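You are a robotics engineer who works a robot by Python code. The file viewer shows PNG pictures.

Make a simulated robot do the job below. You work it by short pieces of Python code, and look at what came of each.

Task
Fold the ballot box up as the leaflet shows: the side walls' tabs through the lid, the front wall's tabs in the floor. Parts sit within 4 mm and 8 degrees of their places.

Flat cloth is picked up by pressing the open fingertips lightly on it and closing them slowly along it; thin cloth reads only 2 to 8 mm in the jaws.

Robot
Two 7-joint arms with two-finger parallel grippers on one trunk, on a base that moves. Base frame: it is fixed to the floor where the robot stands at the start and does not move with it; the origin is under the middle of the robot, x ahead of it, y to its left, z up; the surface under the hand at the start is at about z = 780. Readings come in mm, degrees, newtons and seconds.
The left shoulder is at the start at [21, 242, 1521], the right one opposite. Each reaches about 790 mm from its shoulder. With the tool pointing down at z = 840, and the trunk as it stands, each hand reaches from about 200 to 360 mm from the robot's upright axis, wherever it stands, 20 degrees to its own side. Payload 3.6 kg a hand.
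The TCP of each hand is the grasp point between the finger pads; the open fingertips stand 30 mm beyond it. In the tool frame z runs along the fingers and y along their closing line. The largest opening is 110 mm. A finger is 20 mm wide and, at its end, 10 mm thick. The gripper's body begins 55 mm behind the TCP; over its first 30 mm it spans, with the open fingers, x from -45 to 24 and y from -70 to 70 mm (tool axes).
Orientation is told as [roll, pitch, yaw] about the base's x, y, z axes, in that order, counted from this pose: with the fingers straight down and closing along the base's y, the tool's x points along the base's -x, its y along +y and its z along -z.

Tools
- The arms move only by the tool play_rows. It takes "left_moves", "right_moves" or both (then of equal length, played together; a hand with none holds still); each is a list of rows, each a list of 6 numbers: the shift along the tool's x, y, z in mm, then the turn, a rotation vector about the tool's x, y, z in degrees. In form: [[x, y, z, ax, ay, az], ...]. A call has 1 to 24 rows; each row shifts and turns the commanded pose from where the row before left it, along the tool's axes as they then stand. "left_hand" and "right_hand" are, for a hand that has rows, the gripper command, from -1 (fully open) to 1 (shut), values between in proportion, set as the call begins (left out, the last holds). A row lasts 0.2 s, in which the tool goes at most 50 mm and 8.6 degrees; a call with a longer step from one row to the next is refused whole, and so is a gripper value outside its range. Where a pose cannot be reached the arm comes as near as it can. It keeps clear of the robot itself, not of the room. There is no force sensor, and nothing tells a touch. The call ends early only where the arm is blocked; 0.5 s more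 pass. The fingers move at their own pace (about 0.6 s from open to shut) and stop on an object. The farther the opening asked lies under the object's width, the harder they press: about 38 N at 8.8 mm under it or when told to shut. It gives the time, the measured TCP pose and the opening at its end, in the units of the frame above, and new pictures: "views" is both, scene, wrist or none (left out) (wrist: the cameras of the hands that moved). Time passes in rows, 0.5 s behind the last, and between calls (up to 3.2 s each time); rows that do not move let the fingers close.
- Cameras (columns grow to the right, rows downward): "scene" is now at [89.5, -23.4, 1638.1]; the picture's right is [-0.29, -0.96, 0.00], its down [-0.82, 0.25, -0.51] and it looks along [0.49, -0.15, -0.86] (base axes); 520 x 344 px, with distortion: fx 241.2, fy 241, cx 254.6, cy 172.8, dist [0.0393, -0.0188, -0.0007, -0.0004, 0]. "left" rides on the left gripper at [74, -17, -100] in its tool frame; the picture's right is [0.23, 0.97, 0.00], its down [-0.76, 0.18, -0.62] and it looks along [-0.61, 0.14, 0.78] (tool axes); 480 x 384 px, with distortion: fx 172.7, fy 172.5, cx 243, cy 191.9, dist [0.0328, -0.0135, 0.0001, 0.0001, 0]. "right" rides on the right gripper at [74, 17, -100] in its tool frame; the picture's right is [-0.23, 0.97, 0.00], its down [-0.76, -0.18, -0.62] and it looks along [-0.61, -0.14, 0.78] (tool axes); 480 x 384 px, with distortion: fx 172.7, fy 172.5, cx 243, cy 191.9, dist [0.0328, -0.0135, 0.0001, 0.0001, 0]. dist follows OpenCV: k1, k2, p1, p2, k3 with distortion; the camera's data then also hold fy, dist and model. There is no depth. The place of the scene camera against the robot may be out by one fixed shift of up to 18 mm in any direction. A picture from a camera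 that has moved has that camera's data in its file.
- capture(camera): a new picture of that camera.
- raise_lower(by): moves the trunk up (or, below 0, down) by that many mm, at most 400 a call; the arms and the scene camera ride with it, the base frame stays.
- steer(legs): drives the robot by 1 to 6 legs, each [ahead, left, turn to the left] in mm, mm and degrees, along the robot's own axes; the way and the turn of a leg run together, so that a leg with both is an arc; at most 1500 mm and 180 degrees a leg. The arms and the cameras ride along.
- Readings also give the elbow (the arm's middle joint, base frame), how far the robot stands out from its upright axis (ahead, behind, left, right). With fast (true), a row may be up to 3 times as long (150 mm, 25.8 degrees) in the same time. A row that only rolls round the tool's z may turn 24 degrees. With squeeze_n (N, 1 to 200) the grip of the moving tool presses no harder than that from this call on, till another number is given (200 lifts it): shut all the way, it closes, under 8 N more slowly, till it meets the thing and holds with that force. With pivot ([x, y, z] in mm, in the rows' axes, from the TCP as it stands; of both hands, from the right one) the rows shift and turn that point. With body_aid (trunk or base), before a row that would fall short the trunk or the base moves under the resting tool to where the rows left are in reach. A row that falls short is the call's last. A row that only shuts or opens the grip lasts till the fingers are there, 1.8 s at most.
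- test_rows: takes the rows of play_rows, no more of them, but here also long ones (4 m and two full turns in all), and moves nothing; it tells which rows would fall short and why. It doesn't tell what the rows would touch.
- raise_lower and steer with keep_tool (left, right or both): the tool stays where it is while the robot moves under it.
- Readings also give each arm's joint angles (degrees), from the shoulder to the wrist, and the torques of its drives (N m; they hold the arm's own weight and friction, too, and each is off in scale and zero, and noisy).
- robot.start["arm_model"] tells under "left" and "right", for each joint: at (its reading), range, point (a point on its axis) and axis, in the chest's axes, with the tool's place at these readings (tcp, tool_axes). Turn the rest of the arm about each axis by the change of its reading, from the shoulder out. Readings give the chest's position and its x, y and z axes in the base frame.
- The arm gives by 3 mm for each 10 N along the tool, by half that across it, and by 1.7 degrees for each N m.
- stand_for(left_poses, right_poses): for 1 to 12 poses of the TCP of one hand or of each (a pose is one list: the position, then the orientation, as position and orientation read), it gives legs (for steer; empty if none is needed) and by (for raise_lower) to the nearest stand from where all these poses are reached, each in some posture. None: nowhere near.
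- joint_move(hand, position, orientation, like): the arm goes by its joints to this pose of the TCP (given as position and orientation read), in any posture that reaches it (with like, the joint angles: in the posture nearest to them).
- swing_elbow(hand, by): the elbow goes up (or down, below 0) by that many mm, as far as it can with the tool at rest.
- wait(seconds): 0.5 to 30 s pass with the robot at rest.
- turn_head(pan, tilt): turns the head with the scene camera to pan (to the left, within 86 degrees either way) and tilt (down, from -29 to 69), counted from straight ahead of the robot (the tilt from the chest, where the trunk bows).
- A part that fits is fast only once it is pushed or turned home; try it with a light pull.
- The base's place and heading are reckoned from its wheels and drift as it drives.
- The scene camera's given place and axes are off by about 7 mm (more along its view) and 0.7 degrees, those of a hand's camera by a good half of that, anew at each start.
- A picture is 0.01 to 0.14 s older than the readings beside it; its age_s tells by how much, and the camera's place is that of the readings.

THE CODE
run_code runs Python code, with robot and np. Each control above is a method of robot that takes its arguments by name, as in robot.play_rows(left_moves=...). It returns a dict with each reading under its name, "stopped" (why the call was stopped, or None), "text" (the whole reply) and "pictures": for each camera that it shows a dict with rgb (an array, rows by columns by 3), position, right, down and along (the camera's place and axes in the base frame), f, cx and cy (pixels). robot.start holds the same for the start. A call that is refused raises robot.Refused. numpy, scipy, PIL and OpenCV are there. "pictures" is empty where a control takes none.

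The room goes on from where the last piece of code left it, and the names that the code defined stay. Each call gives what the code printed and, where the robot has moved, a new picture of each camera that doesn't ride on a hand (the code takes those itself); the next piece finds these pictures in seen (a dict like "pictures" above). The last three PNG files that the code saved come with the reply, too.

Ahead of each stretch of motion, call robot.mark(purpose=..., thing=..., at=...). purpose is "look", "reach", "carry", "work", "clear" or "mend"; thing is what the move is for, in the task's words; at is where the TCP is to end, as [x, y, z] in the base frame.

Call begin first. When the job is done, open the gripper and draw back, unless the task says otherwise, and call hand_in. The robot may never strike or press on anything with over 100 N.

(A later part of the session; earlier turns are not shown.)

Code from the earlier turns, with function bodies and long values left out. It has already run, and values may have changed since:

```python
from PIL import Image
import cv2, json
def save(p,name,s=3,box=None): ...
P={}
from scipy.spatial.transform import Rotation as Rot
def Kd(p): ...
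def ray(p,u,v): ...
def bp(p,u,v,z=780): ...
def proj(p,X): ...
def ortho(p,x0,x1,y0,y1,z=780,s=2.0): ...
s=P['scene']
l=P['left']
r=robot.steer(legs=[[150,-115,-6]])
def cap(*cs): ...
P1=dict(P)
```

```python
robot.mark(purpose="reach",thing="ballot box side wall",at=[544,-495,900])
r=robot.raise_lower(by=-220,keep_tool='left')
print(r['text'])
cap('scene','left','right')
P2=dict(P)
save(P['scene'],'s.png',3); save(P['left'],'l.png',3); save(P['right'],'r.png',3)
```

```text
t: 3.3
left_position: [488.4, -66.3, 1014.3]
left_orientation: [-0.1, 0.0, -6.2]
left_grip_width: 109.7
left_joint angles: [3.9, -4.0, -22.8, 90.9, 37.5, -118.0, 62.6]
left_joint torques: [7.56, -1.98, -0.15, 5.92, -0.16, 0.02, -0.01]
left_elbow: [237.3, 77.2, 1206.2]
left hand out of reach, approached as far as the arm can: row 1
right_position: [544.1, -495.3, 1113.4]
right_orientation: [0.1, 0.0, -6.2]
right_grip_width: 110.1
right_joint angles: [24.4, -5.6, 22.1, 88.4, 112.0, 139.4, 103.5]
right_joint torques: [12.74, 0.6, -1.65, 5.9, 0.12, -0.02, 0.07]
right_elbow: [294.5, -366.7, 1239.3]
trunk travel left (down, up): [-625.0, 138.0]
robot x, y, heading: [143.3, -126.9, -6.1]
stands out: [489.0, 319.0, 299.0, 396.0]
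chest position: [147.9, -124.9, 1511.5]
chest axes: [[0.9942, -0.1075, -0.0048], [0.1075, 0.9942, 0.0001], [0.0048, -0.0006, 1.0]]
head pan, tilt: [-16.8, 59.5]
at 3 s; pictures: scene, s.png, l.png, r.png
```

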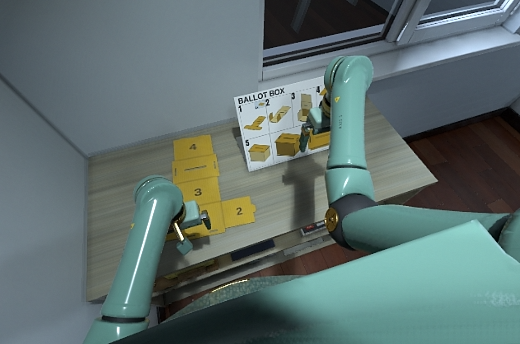

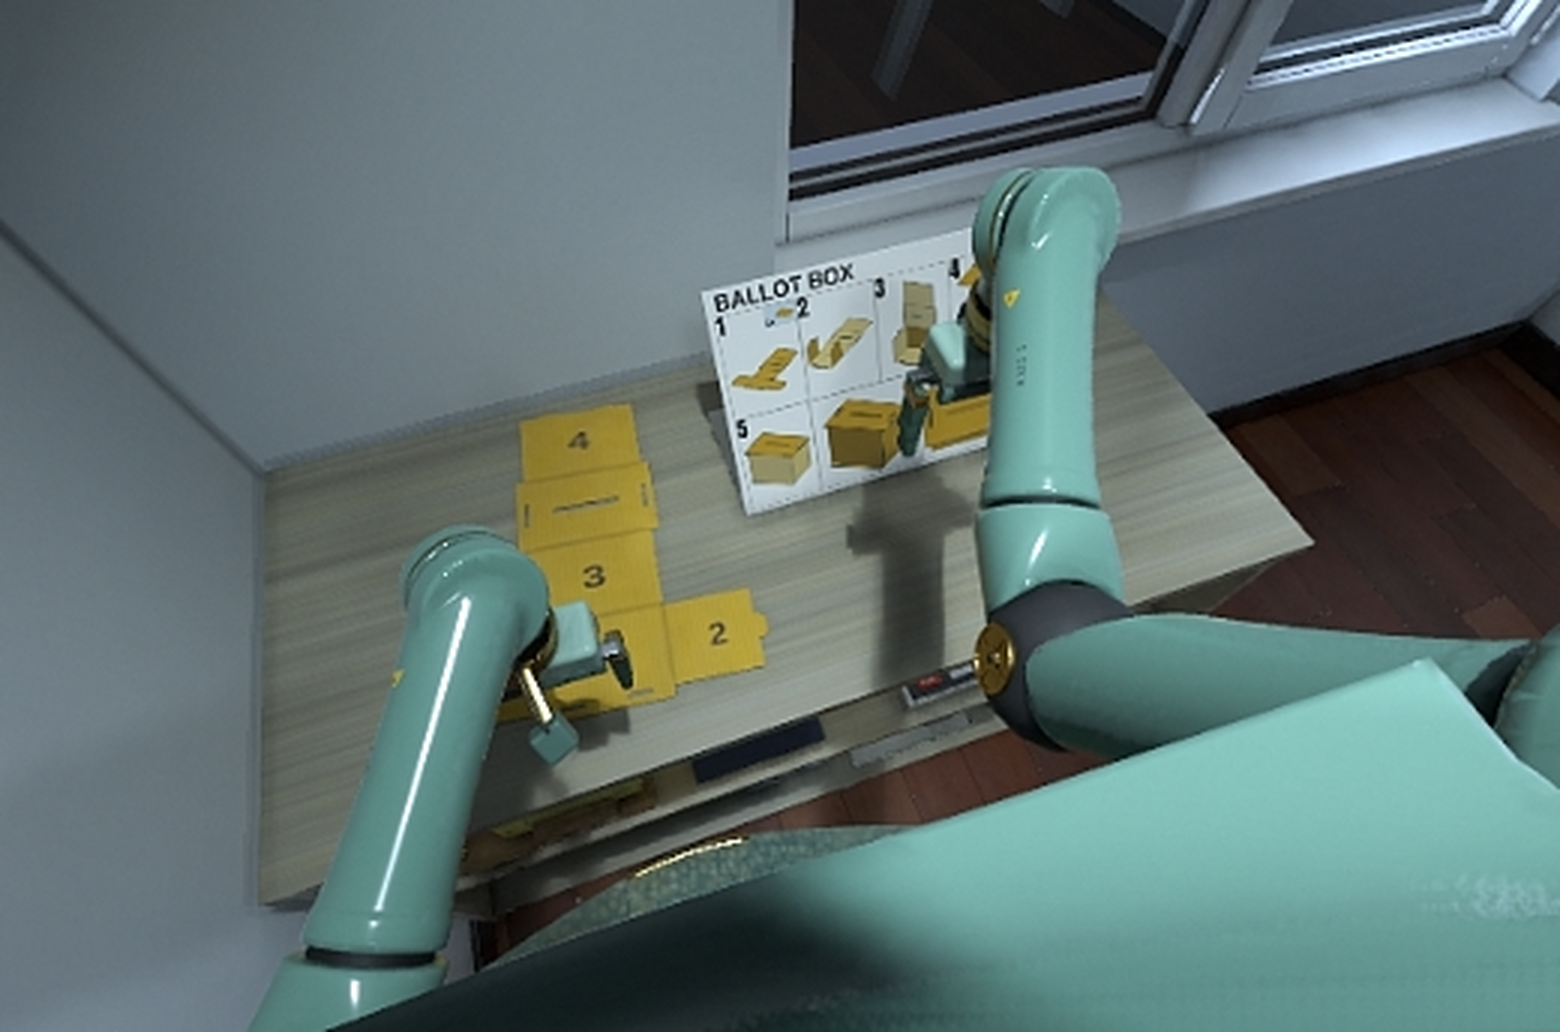

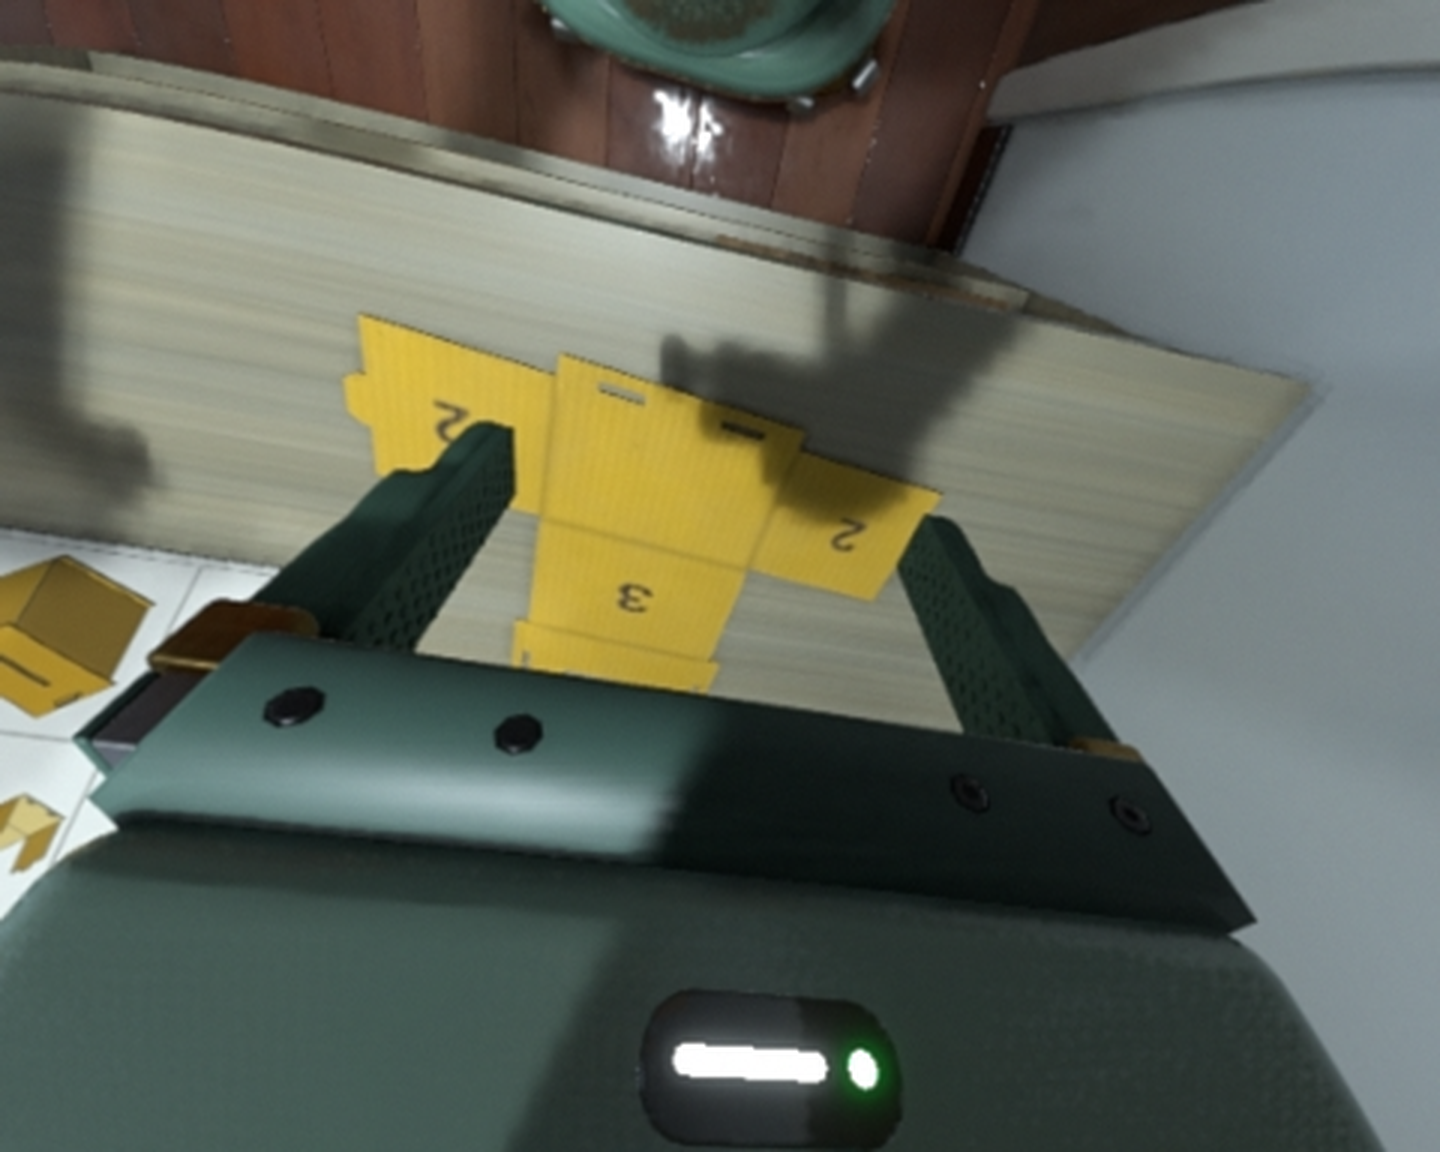

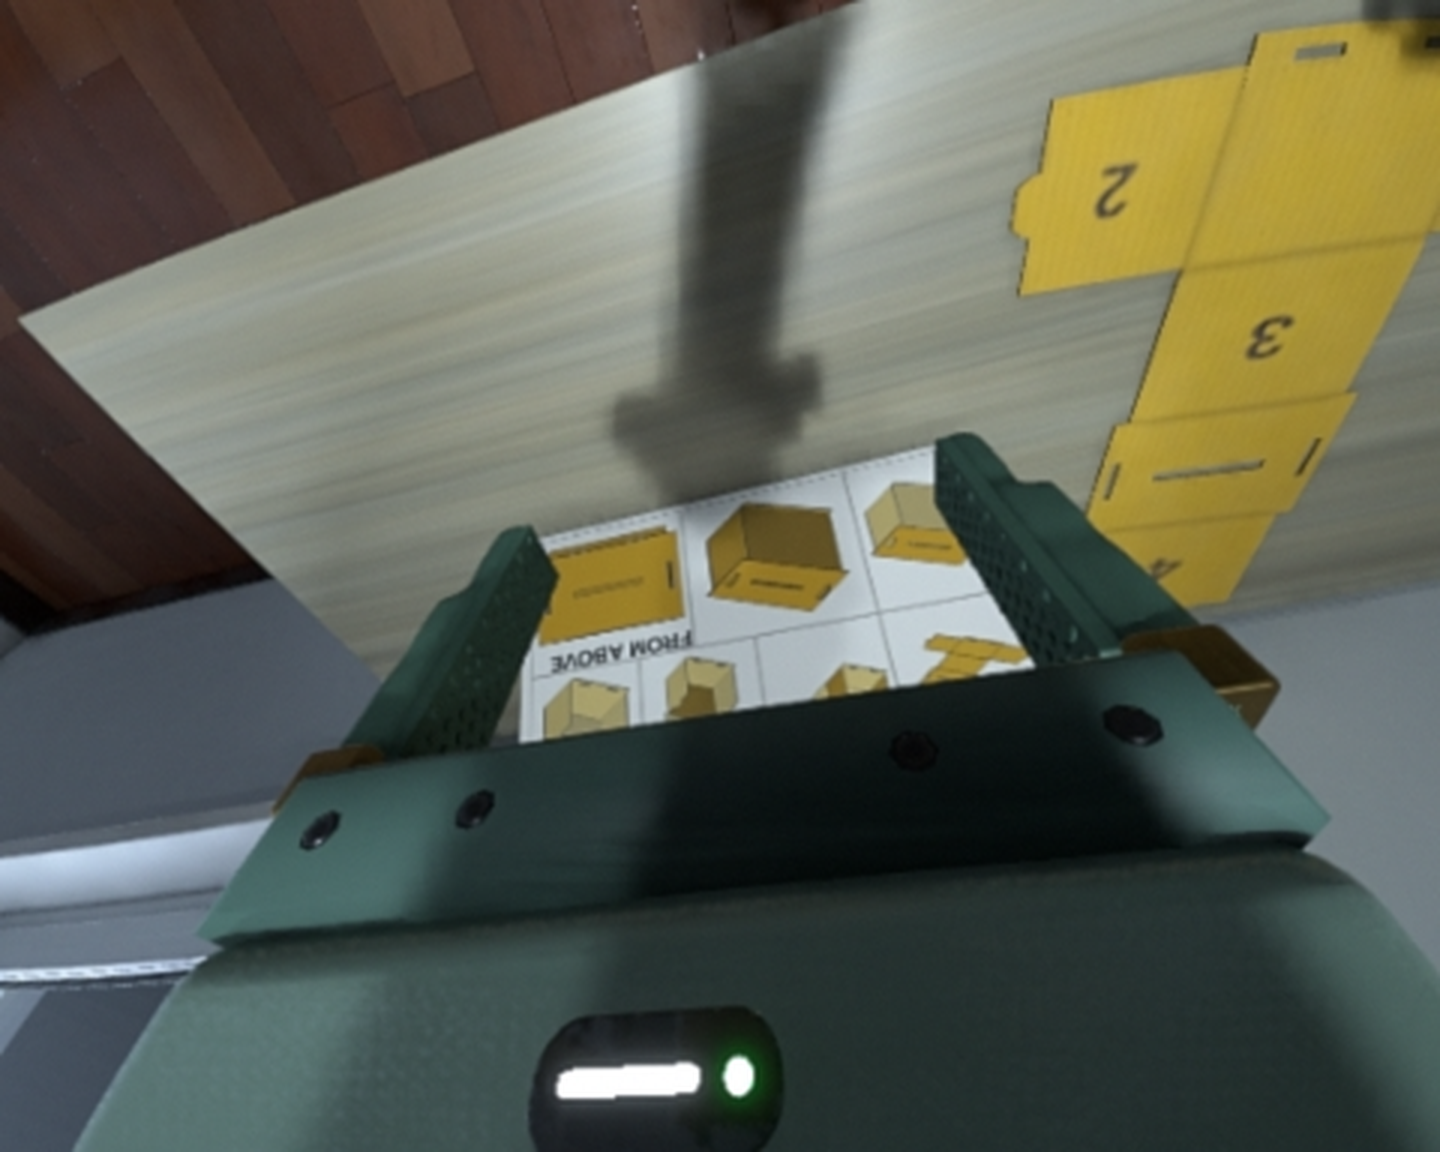

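```python
R0=np.diag([-1.,1,-1])
def Rof(o): return Rot.from_euler('xyz',o,degrees=True).as_matrix()@R0
def oof(R): return Rot.from_matrix(R@R0).as_euler('xyz',degrees=True)
AM=robot.start['arm_model']
def fk(h,q,chest):
    m=AM[h]; cp,ca=chest
    R=np.eye(3); t=np.zeros(3); pts=[]
    for i in range(7):
        a=np.array(m['axis'][i]);a=a/np.linalg.norm(a); p=np.array(m['point'][i])
        pts.append(R@p+t)
        Ri=Rot.from_rotvec(a*np.radians(q[i]-m['at'][i])).as_matrix()
        t=t+R@(p-Ri@p); R=R@Ri
    tcp=R@np.array(m['tcp'])+t; Rt=R@np.array(m['tool_axes']).T
    C=np.array(ca).T
    return C@tcp+cp, C@Rt, [C@p+cp for p in pts]
last=r
ch=(np.array(r['chest position']),r['chest axes'])
for h in ['left','right']:
    p,R,pts=fk(h,r[h+'_joint angles'],ch); print(p,oof(R),r[h+'_position'],pts[3],pts[5])
for rows in ([[0,0,-10,0,0,0]]*5,[[0,0,-50,0,0,0]]*4,[[0,50,0,0,0,0]]*3,[[-50,0,0,0,0,0]]*3,[[0,0,50,0,0,0]]*3):
    print(rows[0],robot.test_rows(left_moves=rows)['text'])
```

```text
[ 488.60855243  -65.62413567 1013.72242279] [ 0.01212524  0.04048197 -6.14099651] [488.4, -66.3, 1014.3] [ 235.96511761   75.57808761 1203.55968213] [ 488.74146149  -65.65818349 1203.72625163]
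[ 544.21697656 -495.76412495 1113.78325169] [-0.05276626 -0.02510341 -6.28818716] [544.1, -495.3, 1113.4] [ 294.658844   -364.1504821  1238.36004092] [ 544.17811894 -495.54369233 1303.78699554]
[0, 0, -10, 0, 0, 0] every row is in reach
[0, 0, -50, 0, 0, 0] every row is in reach
[0, 50, 0, 0, 0, 0] every row is in reach
[-50, 0, 0, 0, 0, 0] every row is in reach
[0, 0, 50, 0, 0, 0] every row is in reach
at 3 s; pictures: scene
```

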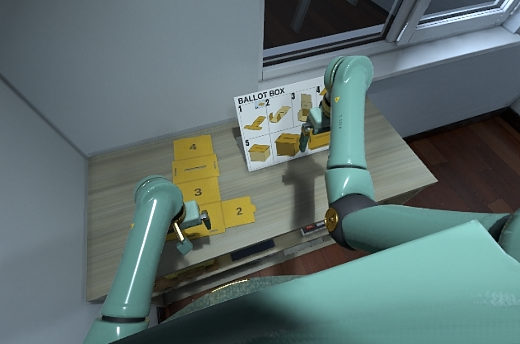

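```python
robot.mark(purpose="reach",thing="ballot box blank",at=[488,-66,870])
r=robot.raise_lower(by=-145)
print(r['text']); last=r
cap('scene','left','right')
P3=dict(P)
save(P['scene'],'s.png',3); save(P['left'],'l.png',3); save(P['right'],'r.png',3)
```

```text
t: 5.6
left_position: [488.0, -66.4, 869.1]
left_orientation: [-0.1, 0.0, -6.2]
left_grip_width: 109.7
left_joint angles: [3.6, -4.0, -22.9, 93.3, 37.2, -118.8, 63.0]
left_joint torques: [7.08, -2.4, -0.28, 6.0, -0.13, 0.06, -0.05]
left_elbow: [235.3, 76.8, 1057.8]
right_position: [544.2, -494.4, 969.6]
right_orientation: [0.1, 0.0, -6.2]
right_grip_width: 110.1
right_joint angles: [24.2, -5.5, 21.5, 91.3, 111.1, 141.8, 101.7]
right_joint torques: [12.04, 0.3, -1.61, 6.01, 0.12, -0.01, 0.08]
right_elbow: [295.7, -362.1, 1089.4]
trunk travel left (down, up): [-480.0, 283.0]
robot x, y, heading: [143.3, -126.9, -6.1]
stands out: [488.0, 319.0, 299.0, 396.0]
chest position: [158.2, -126.4, 1368.0]
chest axes: [[0.9936, -0.1074, -0.0345], [0.1075, 0.9942, 0.0], [0.0343, -0.0037, 0.9994]]
head pan, tilt: [-16.8, 59.5]
at 6 s; pictures: scene, s.png, l.png, r.png
```

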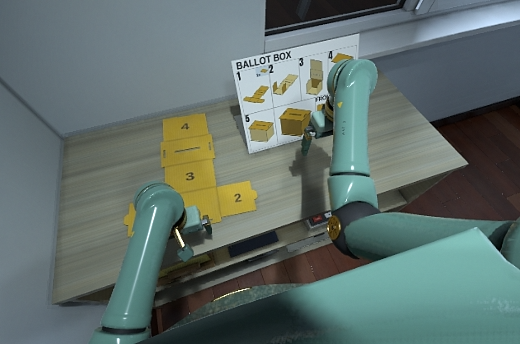

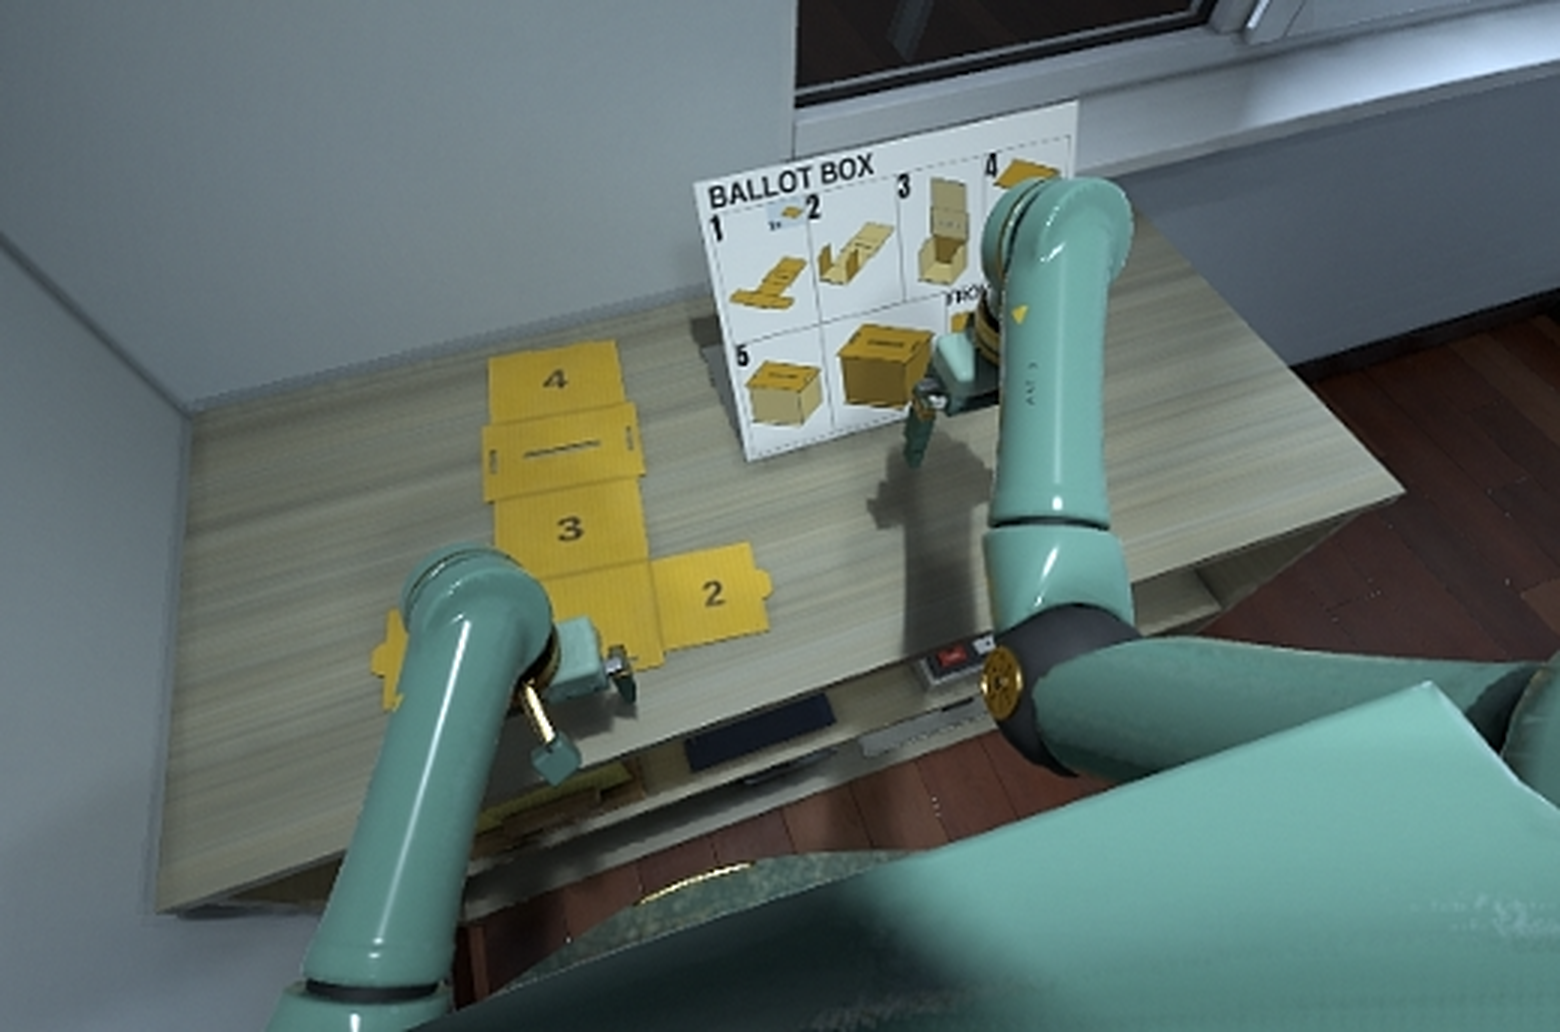

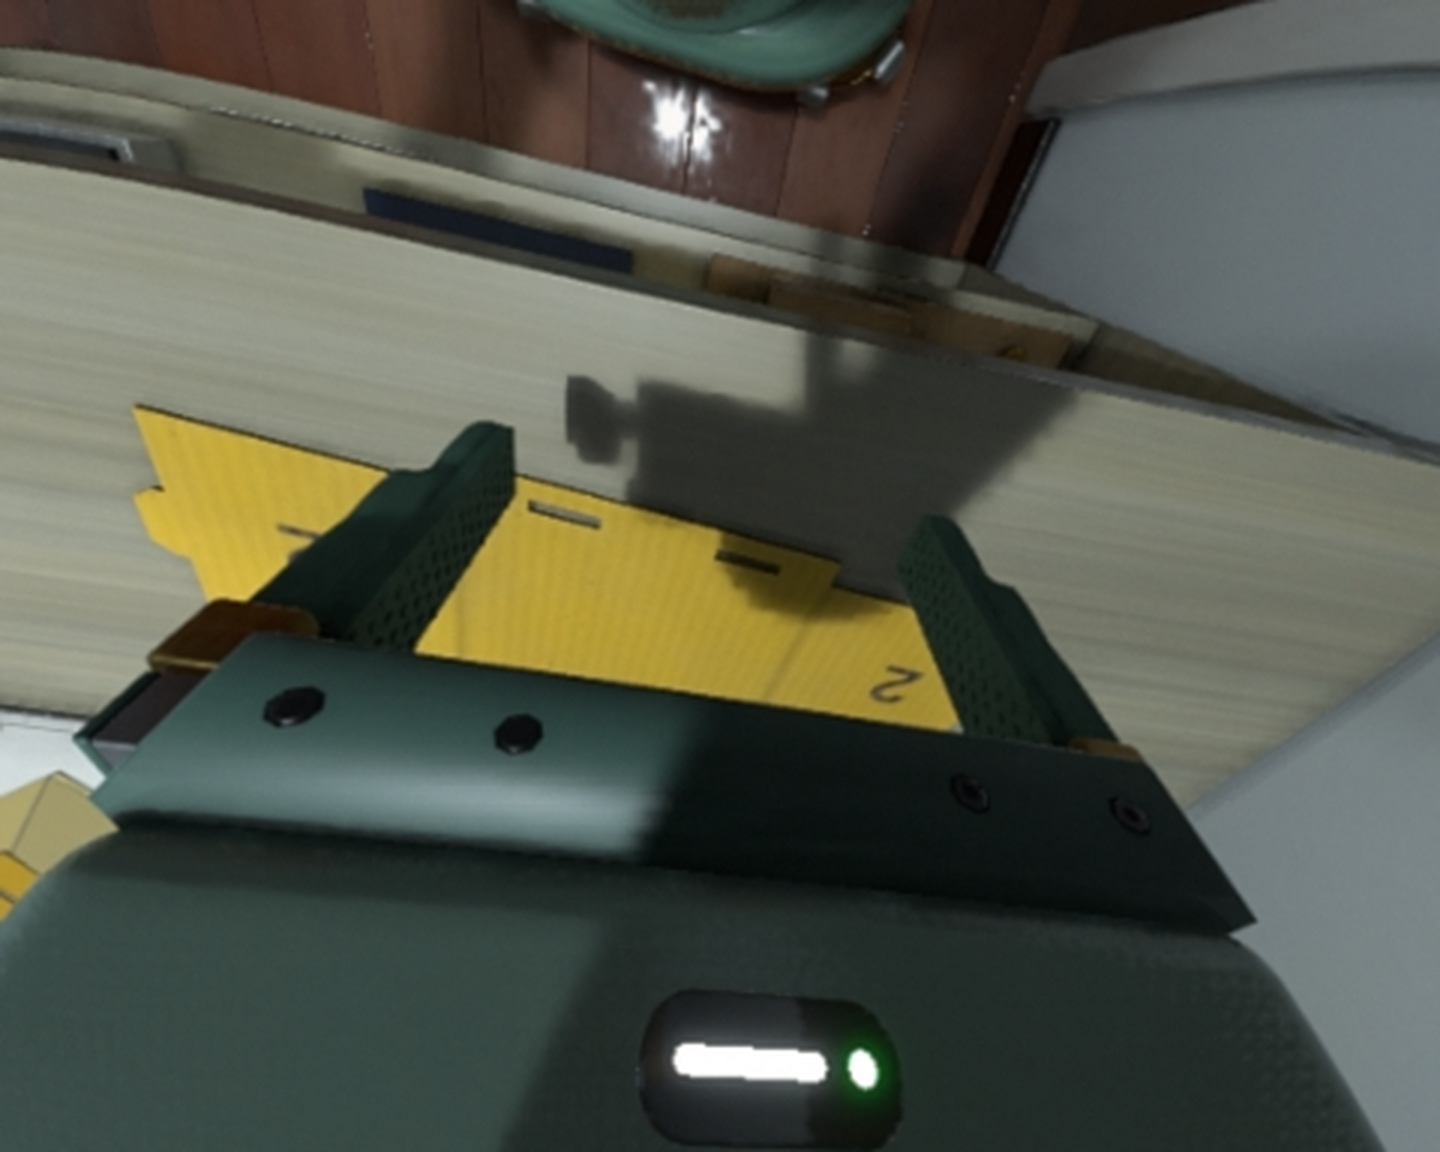

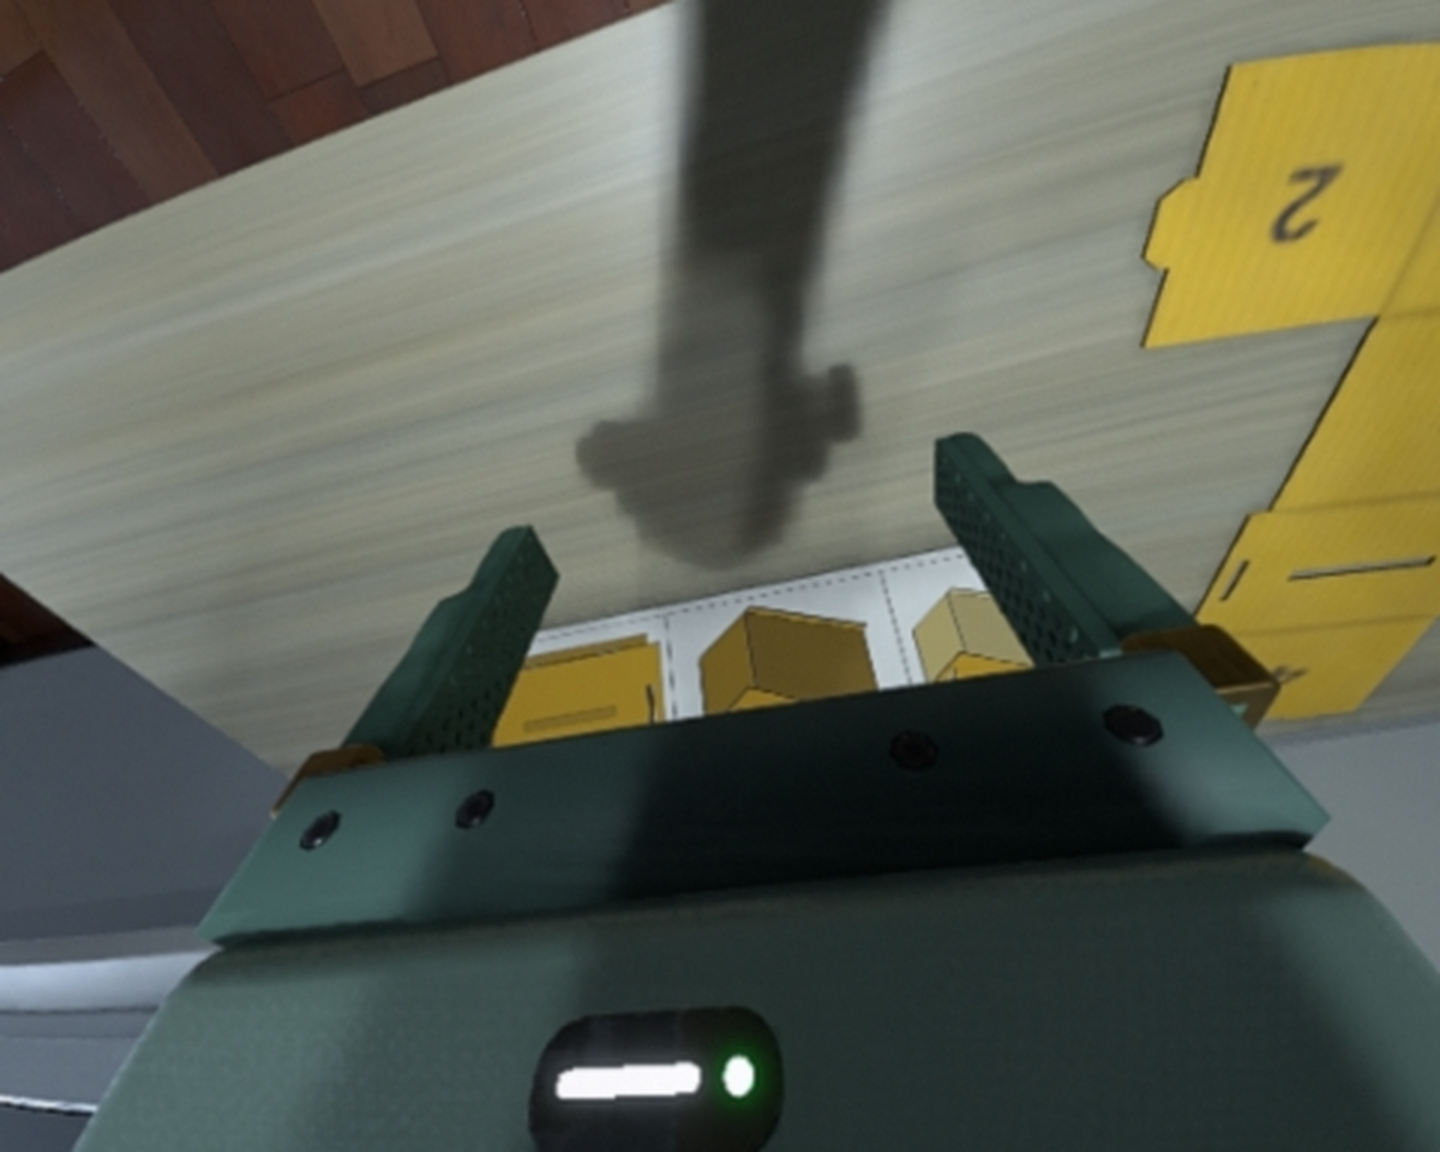

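```python
Image.fromarray(ortho(P1['left'],490,850,-330,130,z=782,s=2.8)).save('o1.png')
Image.fromarray(ortho(P1['right'],490,1020,-330,130,z=782,s=2.2)).save('o2.png')
Image.fromarray(ortho(P3['scene'],490,1020,-330,130,z=782,s=2.2)).save('o3.png')
```

```text
at 6 s; pictures: o1.png, o2.png, o3.png
```

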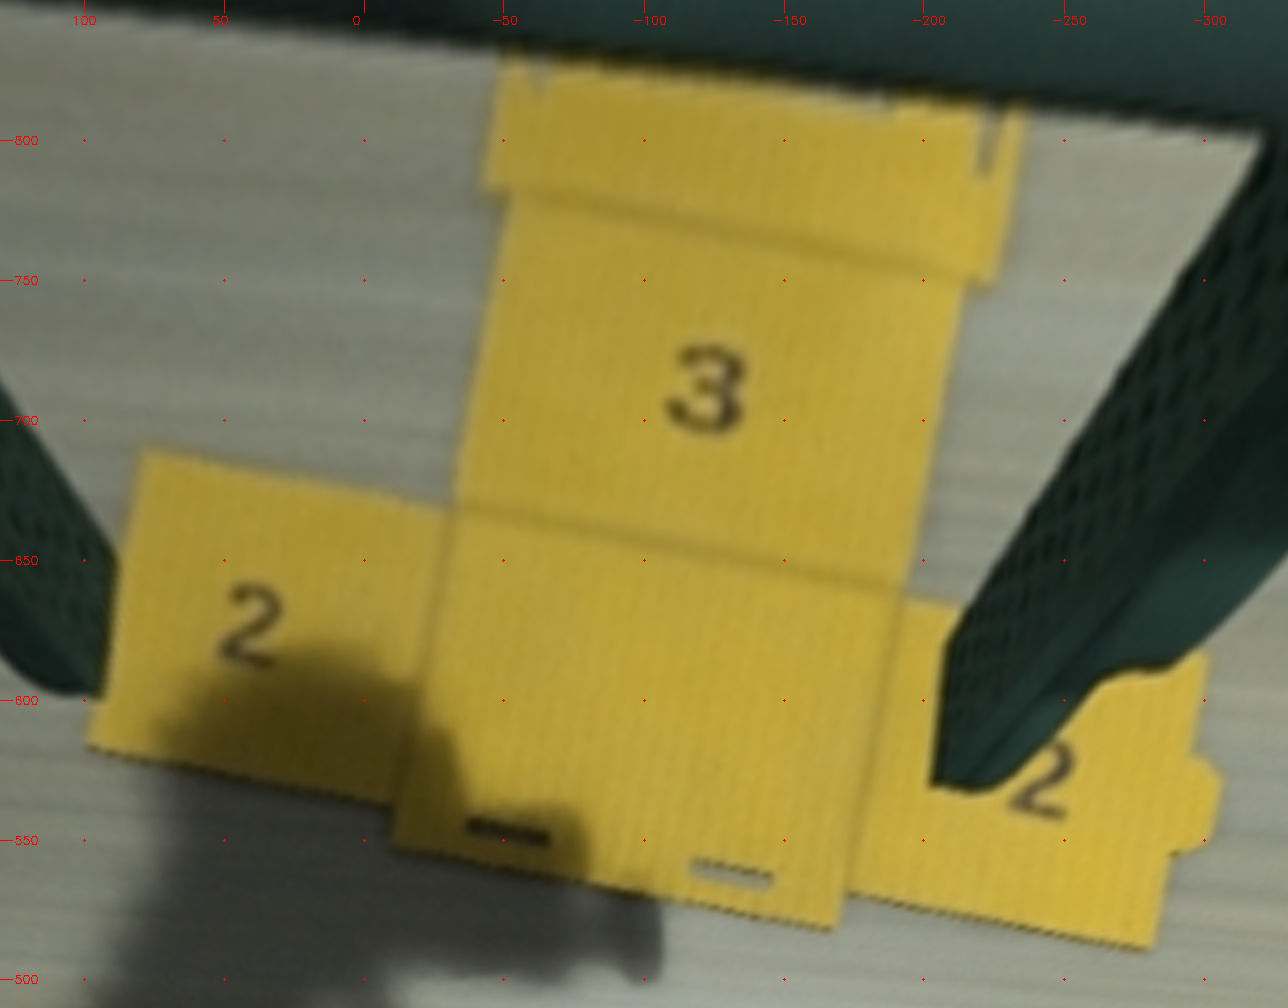

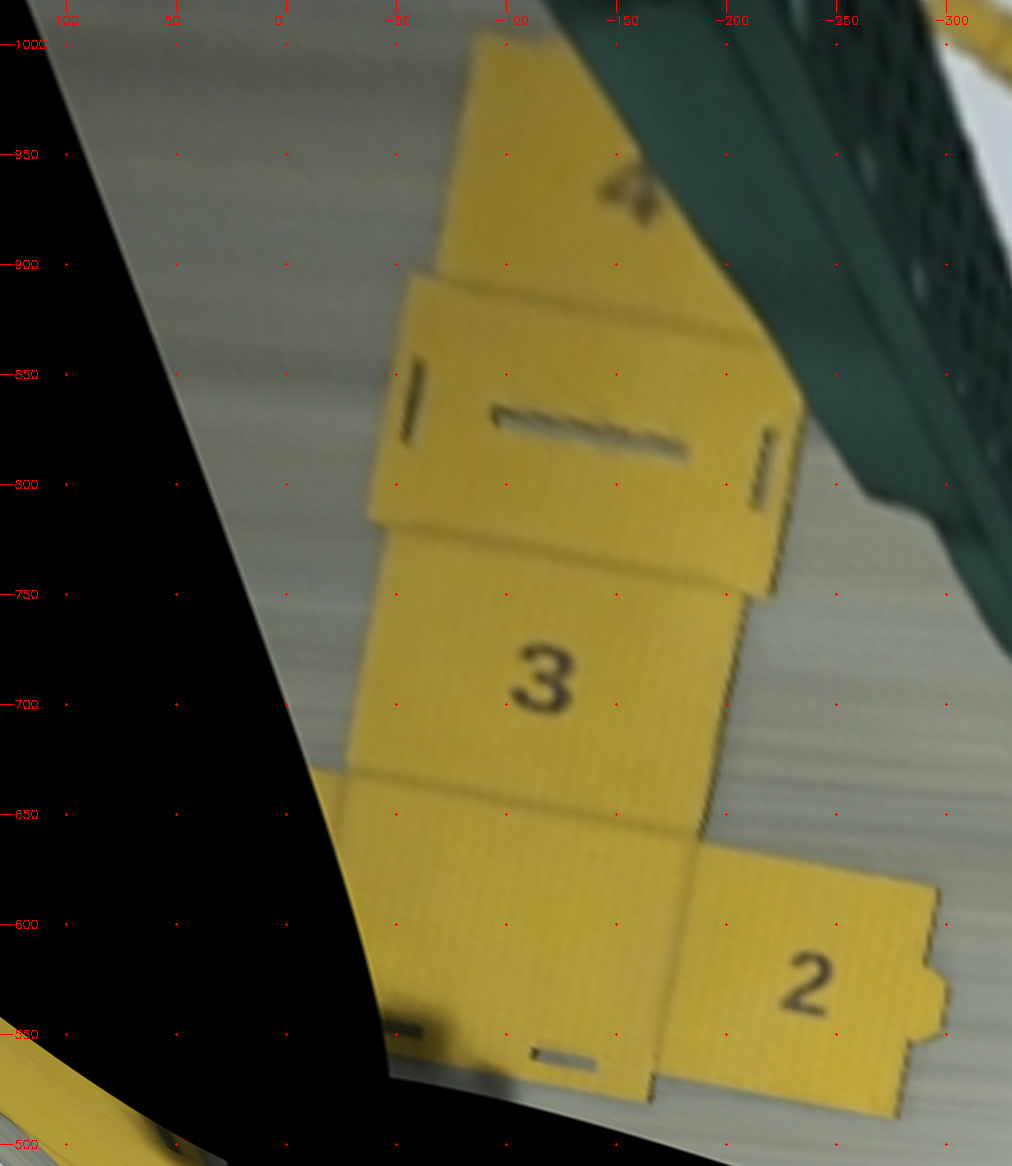

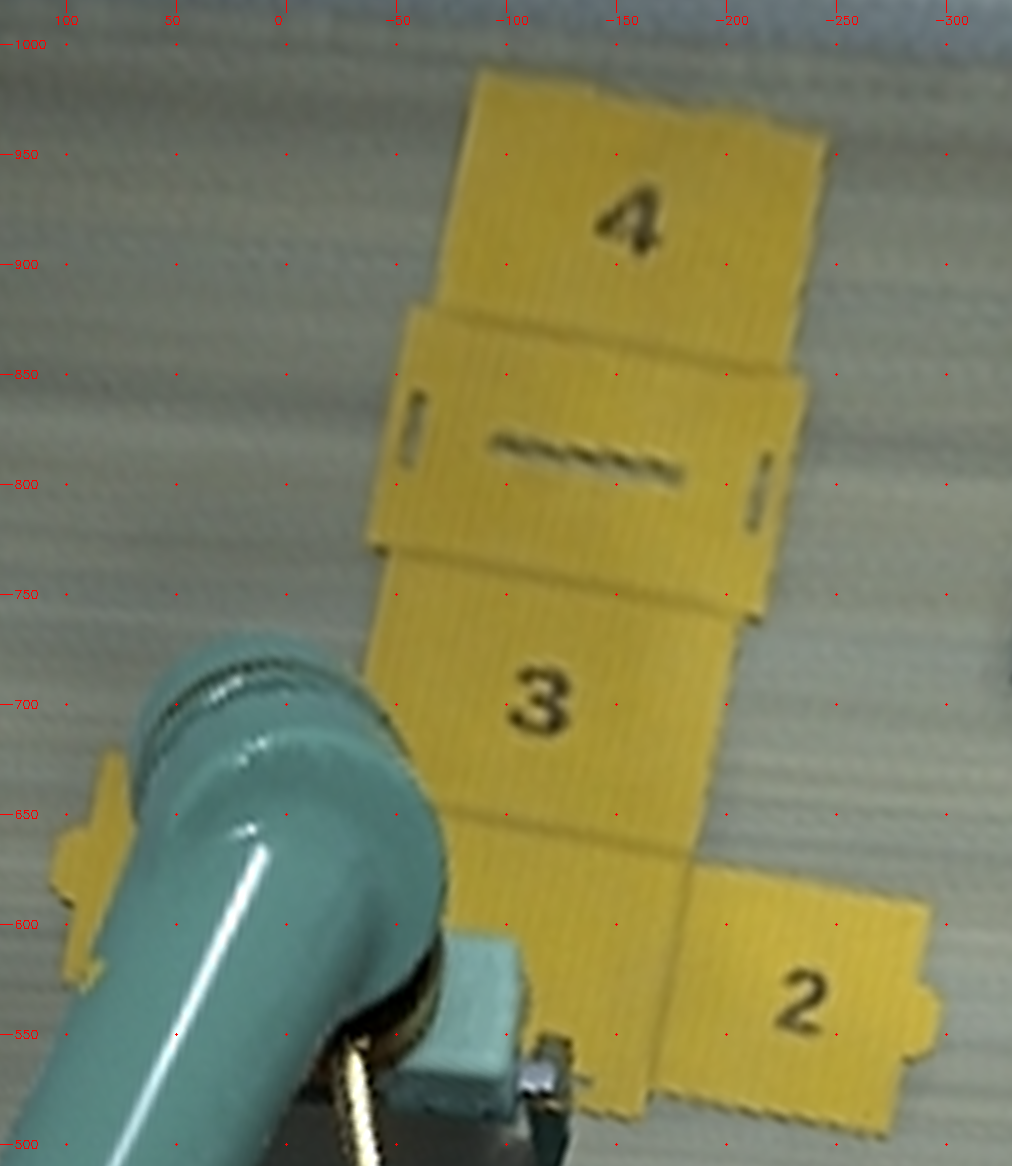

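```python
from scipy.optimize import least_squares
from scipy.ndimage import map_coordinates, gaussian_filter
CAL={c:np.zeros(6) for c in ['scene','left','right']}
def corr(p,c,cal=None):
    k=CAL[c] if cal is None else cal
    A=np.stack([p['right'],p['down'],p['along']],1)
    U,_,Vt=np.linalg.svd(A);A=U@Vt
    A2=A@Rot.from_rotvec(np.radians(k[3:])).as_matrix()
    q=dict(p); q['position']=p['position']+A@k[:3]; q['right'],q['down'],q['along']=A2.T; return q
def toolcam(h):
    p=dict(P3[h]); s=-1 if h=='left' else 1
    Rt=Rof(last3[h+'_orientation']); t=np.array(last3[h+'_position'])
    p['position']=Rt.T@(p['position']-t)
    for k in ['right','down','along']: p[k]=Rt.T@p[k]
    return p
last3=last
TC={h:toolcam(h) for h in ['left','right']}
ims=[]
for h in ['left','right']:
    print(TC[h]['position'],TC[h]['along'])
    im=cv2.resize(P3[h]['rgb'],None,fx=6,fy=6,interpolation=cv2.INTER_CUBIC)
    im=np.clip(255*(im/255.)**0.6,0,255).astype(np.uint8)
    for sy in (-1,1):
        pts=[[x,sy*y,z] for x in (-10,10) for y in (55,65) for z in (30,0,-30)]
        for uv in proj(TC[h],pts): cv2.circle(im,tuple(np.round((uv+.5)*6-.5).astype(int).tolist()),3,(255,0,0),-1)
    ims.append(im[750:1500,550:2300])
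Image.fromarray(np.vstack(ims)).save('f.png')
```

```text
[  71.54481081  -16.60207153 -102.67118031] [-0.60666777  0.14100215  0.7823551 ]
[ 73.54833214  17.93451821 -99.56885003] [-0.60789998 -0.14344145  0.78095084]
at 6 s; pictures: f.png
```

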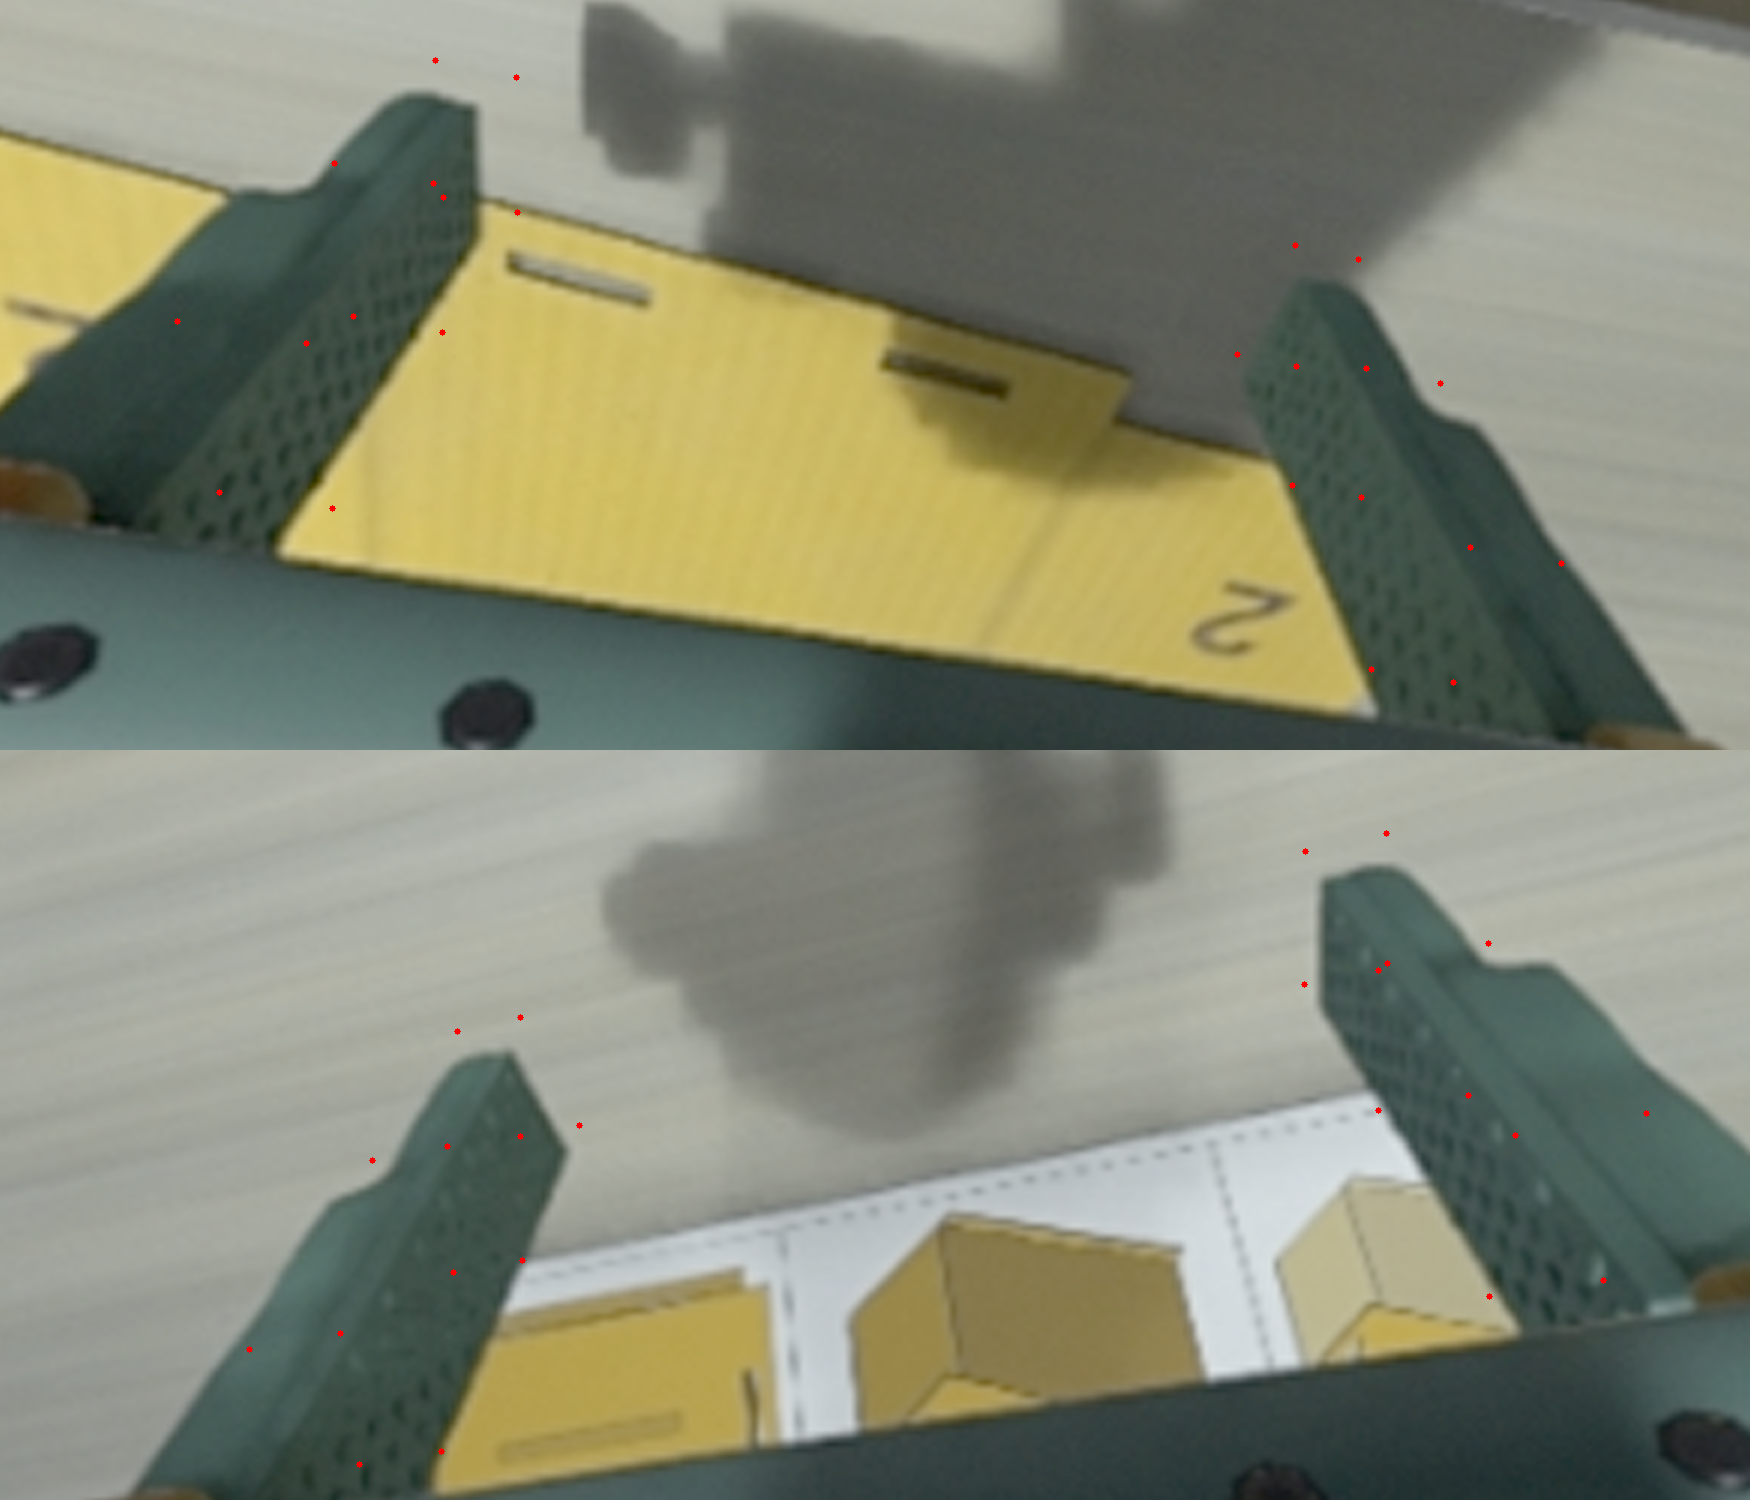

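```python
names=['x0','y0','psi','zt','W2','Df','Us0','Us1','Vs','Vt','Ut','Hb','Wl2','Dl','Hf','aR','aL','ztip','hw','dx0','dy0','dpsi0']
M=dict(x0=654,y0=-110,psi=-10,zt=782,W2=80.5,Df=123,Us0=-108,Us1=-1,Vs=190,Vt=201,Ut=-55,Hb=111,Wl2=91,Dl=112,Hf=108,aR=0,aL=0,ztip=25,hw=10,dx0=0,dy0=0,dpsi0=0)
def segs(M):
    W,Df,U0,U1,Vs,Vt,Ut,Hb,Wl,Dl,Hf=[M[k] for k in names[4:15]]
    S=[((-Df,-W,0),(-Df,W,0),(-1,0))]
    for s,a in ((1,M['aL']),(-1,M['aR'])):
        f=lambda u,v:(u,s*(W+(v-W)*np.cos(np.radians(a))),(v-W)*np.sin(np.radians(a)))
        S+=[(f(U0,W+3),f(U0,Vs),(-1,0)),(f(U1,W+3),f(U1,Vs),(1,0)),(f(U0,Vs),f(Ut-19,Vs),(0,s)),(f(Ut+19,Vs),f(U1,Vs),(0,s)),(f(Ut-11,Vt),f(Ut+11,Vt),(0,s)),
            ((3,s*W,0),(Hb-3,s*W,0),(0,s)),((Hb+2,s*Wl,0),(Hb+Dl-2,s*Wl,0),(0,s)),((Hb+Dl+3,s*W,0),(Hb+Dl+Hf,s*W,0),(0,s)),((-Df,s*W,0),(U0-2,s*W,0),(0,s))]
    S+=[((Hb+Dl+Hf,-22,0),(Hb+Dl+Hf,22,0),(1,0))]
    return S
def b2w(M,X,early=False):
    X=np.atleast_2d(np.array(X,float)); a=np.radians(M['psi']+(M['dpsi0'] if early else 0))
    R=Rot.from_rotvec([0,0,a]).as_matrix()
    return X@R.T+np.array([M['x0']+(M['dx0'] if early else 0),M['y0']+(M['dy0'] if early else 0),M['zt']])
def yel(p):
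    f=p['rgb'].astype(float); return (f[...,0]+f[...,1])/2-f[...,2]
views=[('scene',robot.start['pictures']['scene'],True)]+[(c,PP[c],False) for PP in (P1,P2,P3) for c in ('scene','left','right')]
def find_edges(M,rng):
    obs=[]
    for vi,(c,p,e) in enumerate(views):
        q=corr(p,c); Y=yel(p); f=p['rgb'].astype(float); H,Wd=Y.shape
        for si,(a,b,n) in enumerate(segs(M)):
            a=np.array(a);b=np.array(b); L=np.linalg.norm(b-a)
            for t in np.arange(5,L-4,7)/L:
                X=a+(b-a)*t
                uv=proj(q,b2w(M,[X,X+(b-a)/L,X+[n[0],n[1],0]],e))
                if not(6<uv[0,0]<Wd-7 and 6<uv[0,1]<H-7): continue
                if (b2w(M,X,e)[0]-q['position'])@q['along']<0.45*np.linalg.norm(b2w(M,X,e)[0]-q['position']): continue
                d=uv[1]-uv[0]; d/=np.linalg.norm(d); nn=np.array([-d[1],d[0]]); nn*=np.sign(nn@(uv[2]-uv[0]))
                s=np.arange(-rng-2,rng+2.01,.25); pts=uv[0]+s[:,None]*nn
                pr=map_coordinates(Y,pts.T[::-1],order=1); R_=map_coordinates(f[...,0],pts.T[::-1],order=1);G_=map_coordinates(f[...,1],pts.T[::-1],order=1)
                hi=pr[:3].mean(); lo=pr[-3:].mean()
                if hi<70 or lo>40 or lo<3 or R_[-2:].mean()<75 or G_[-1]-R_[-1]>12: continue
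                k=np.where(pr<(hi+lo)/2)[0][0]
                if k==0: continue
                ss=s[k-1]+.25*(pr[k-1]-(hi+lo)/2)/(pr[k-1]-pr[k])
                obs.append((vi,si,t,uv[0]+ss*nn,nn))
    return obs
def px(x,y): return np.array([(x+550+.5)/6-.5,(y+750+.5)/6-.5])
tips={'left':[(1,-1,px(477,104)),(-1,-1,px(480,240)),(1,1,px(1297,281)),(-1,1,px(1243,385))],'right':[(1,-1,px(513,301)),(-1,-1,px(568,402)),(1,1,px(1322,128)),(-1,1,px(1319,258))]}
def resid(x,obs):
    M=dict(zip(names,x)); cal={c:x[len(names)+6*i:len(names)+6*i+6] for i,c in enumerate(CAL)}
    S=segs(M); A=np.array([s[0] for s in S]);B=np.array([s[1] for s in S]); out=[]
    for vi,(si,t,uv,nn) in obs.items():
        c,p,e=views[vi]; X=A[si]+(B[si]-A[si])*t[:,None]
        out.append(((proj(corr(p,c,cal[c]),b2w(M,X,e))-uv)*nn).sum(1)/0.5)
    for h in tips:
        for sx,sy,uv in tips[h]: out.append((proj(corr(TC[h],h,cal[h]),[sx*M['hw'],sy*55,M['ztip']])[0]-uv)/0.3)
    out+=[cal['scene']/[10,10,12,.6,.6,.6],cal['left']/[3,3,3,.35,.35,.35],cal['right']/[3,3,3,.35,.35,.35],[M['dx0']/3,M['dy0']/3,M['dpsi0']/.4]]
    return np.concatenate(out)
CAL['scene'][:]=[0,-8,0,0,0,0]
for rng in (3,2,1.5,1):
    o=find_edges(M,rng); obs={}
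    for vi in set(k[0] for k in o):
        oo=[k for k in o if k[0]==vi]; obs[vi]=tuple(np.array([k[j] for k in oo]) for j in (1,2,3,4))
    x=np.r_[[M[k] for k in names],CAL['scene'],CAL['left'],CAL['right']]
    sol=least_squares(resid,x,args=(obs,),loss='soft_l1'); x=sol.x
    M=dict(zip(names,x))
    for i,c in enumerate(CAL): CAL[c]=x[len(names)+6*i:len(names)+6*i+6].copy()
    print(len(o),{v:len(obs[v][0]) for v in obs},np.sqrt(np.mean(sol.fun**2))*.5)
sd=np.sqrt(np.diag(np.linalg.inv(sol.jac.T@sol.jac)))
for k,s_ in zip(names,sd): print(k,round(M[k],2),'+-',round(s_,2))
print({c:CAL[c].round(2) for c in CAL})
```

```text
1049 {0: 178, 1: 118, 2: 97, 3: 113, 4: 119, 5: 97, 6: 112, 7: 126, 8: 17, 9: 72} 0.4811594173385963
961 {0: 180, 1: 111, 2: 83, 3: 100, 4: 111, 5: 82, 6: 94, 7: 117, 8: 23, 9: 60} 0.5484092695398143
938 {0: 178, 1: 108, 2: 81, 3: 92, 4: 108, 5: 82, 6: 90, 7: 112, 8: 25, 9: 62} 0.4838968575167594
900 {0: 163, 1: 96, 2: 81, 3: 90, 4: 97, 5: 82, 6: 92, 7: 110, 8: 26, 9: 63} 0.3061566229093747
Traceback (most recent call last):
  File "code11", line 63, in <module>
    sd=np.sqrt(np.diag(np.linalg.inv(sol.jac.T@sol.jac)))
                       ~~~~~~~~~~~~~^^^^^^^^^^^^^^^^^^^
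numpy.linalg.LinAlgError: Singular matrix
at 6 s; pictures: none, as the robot has not moved
```

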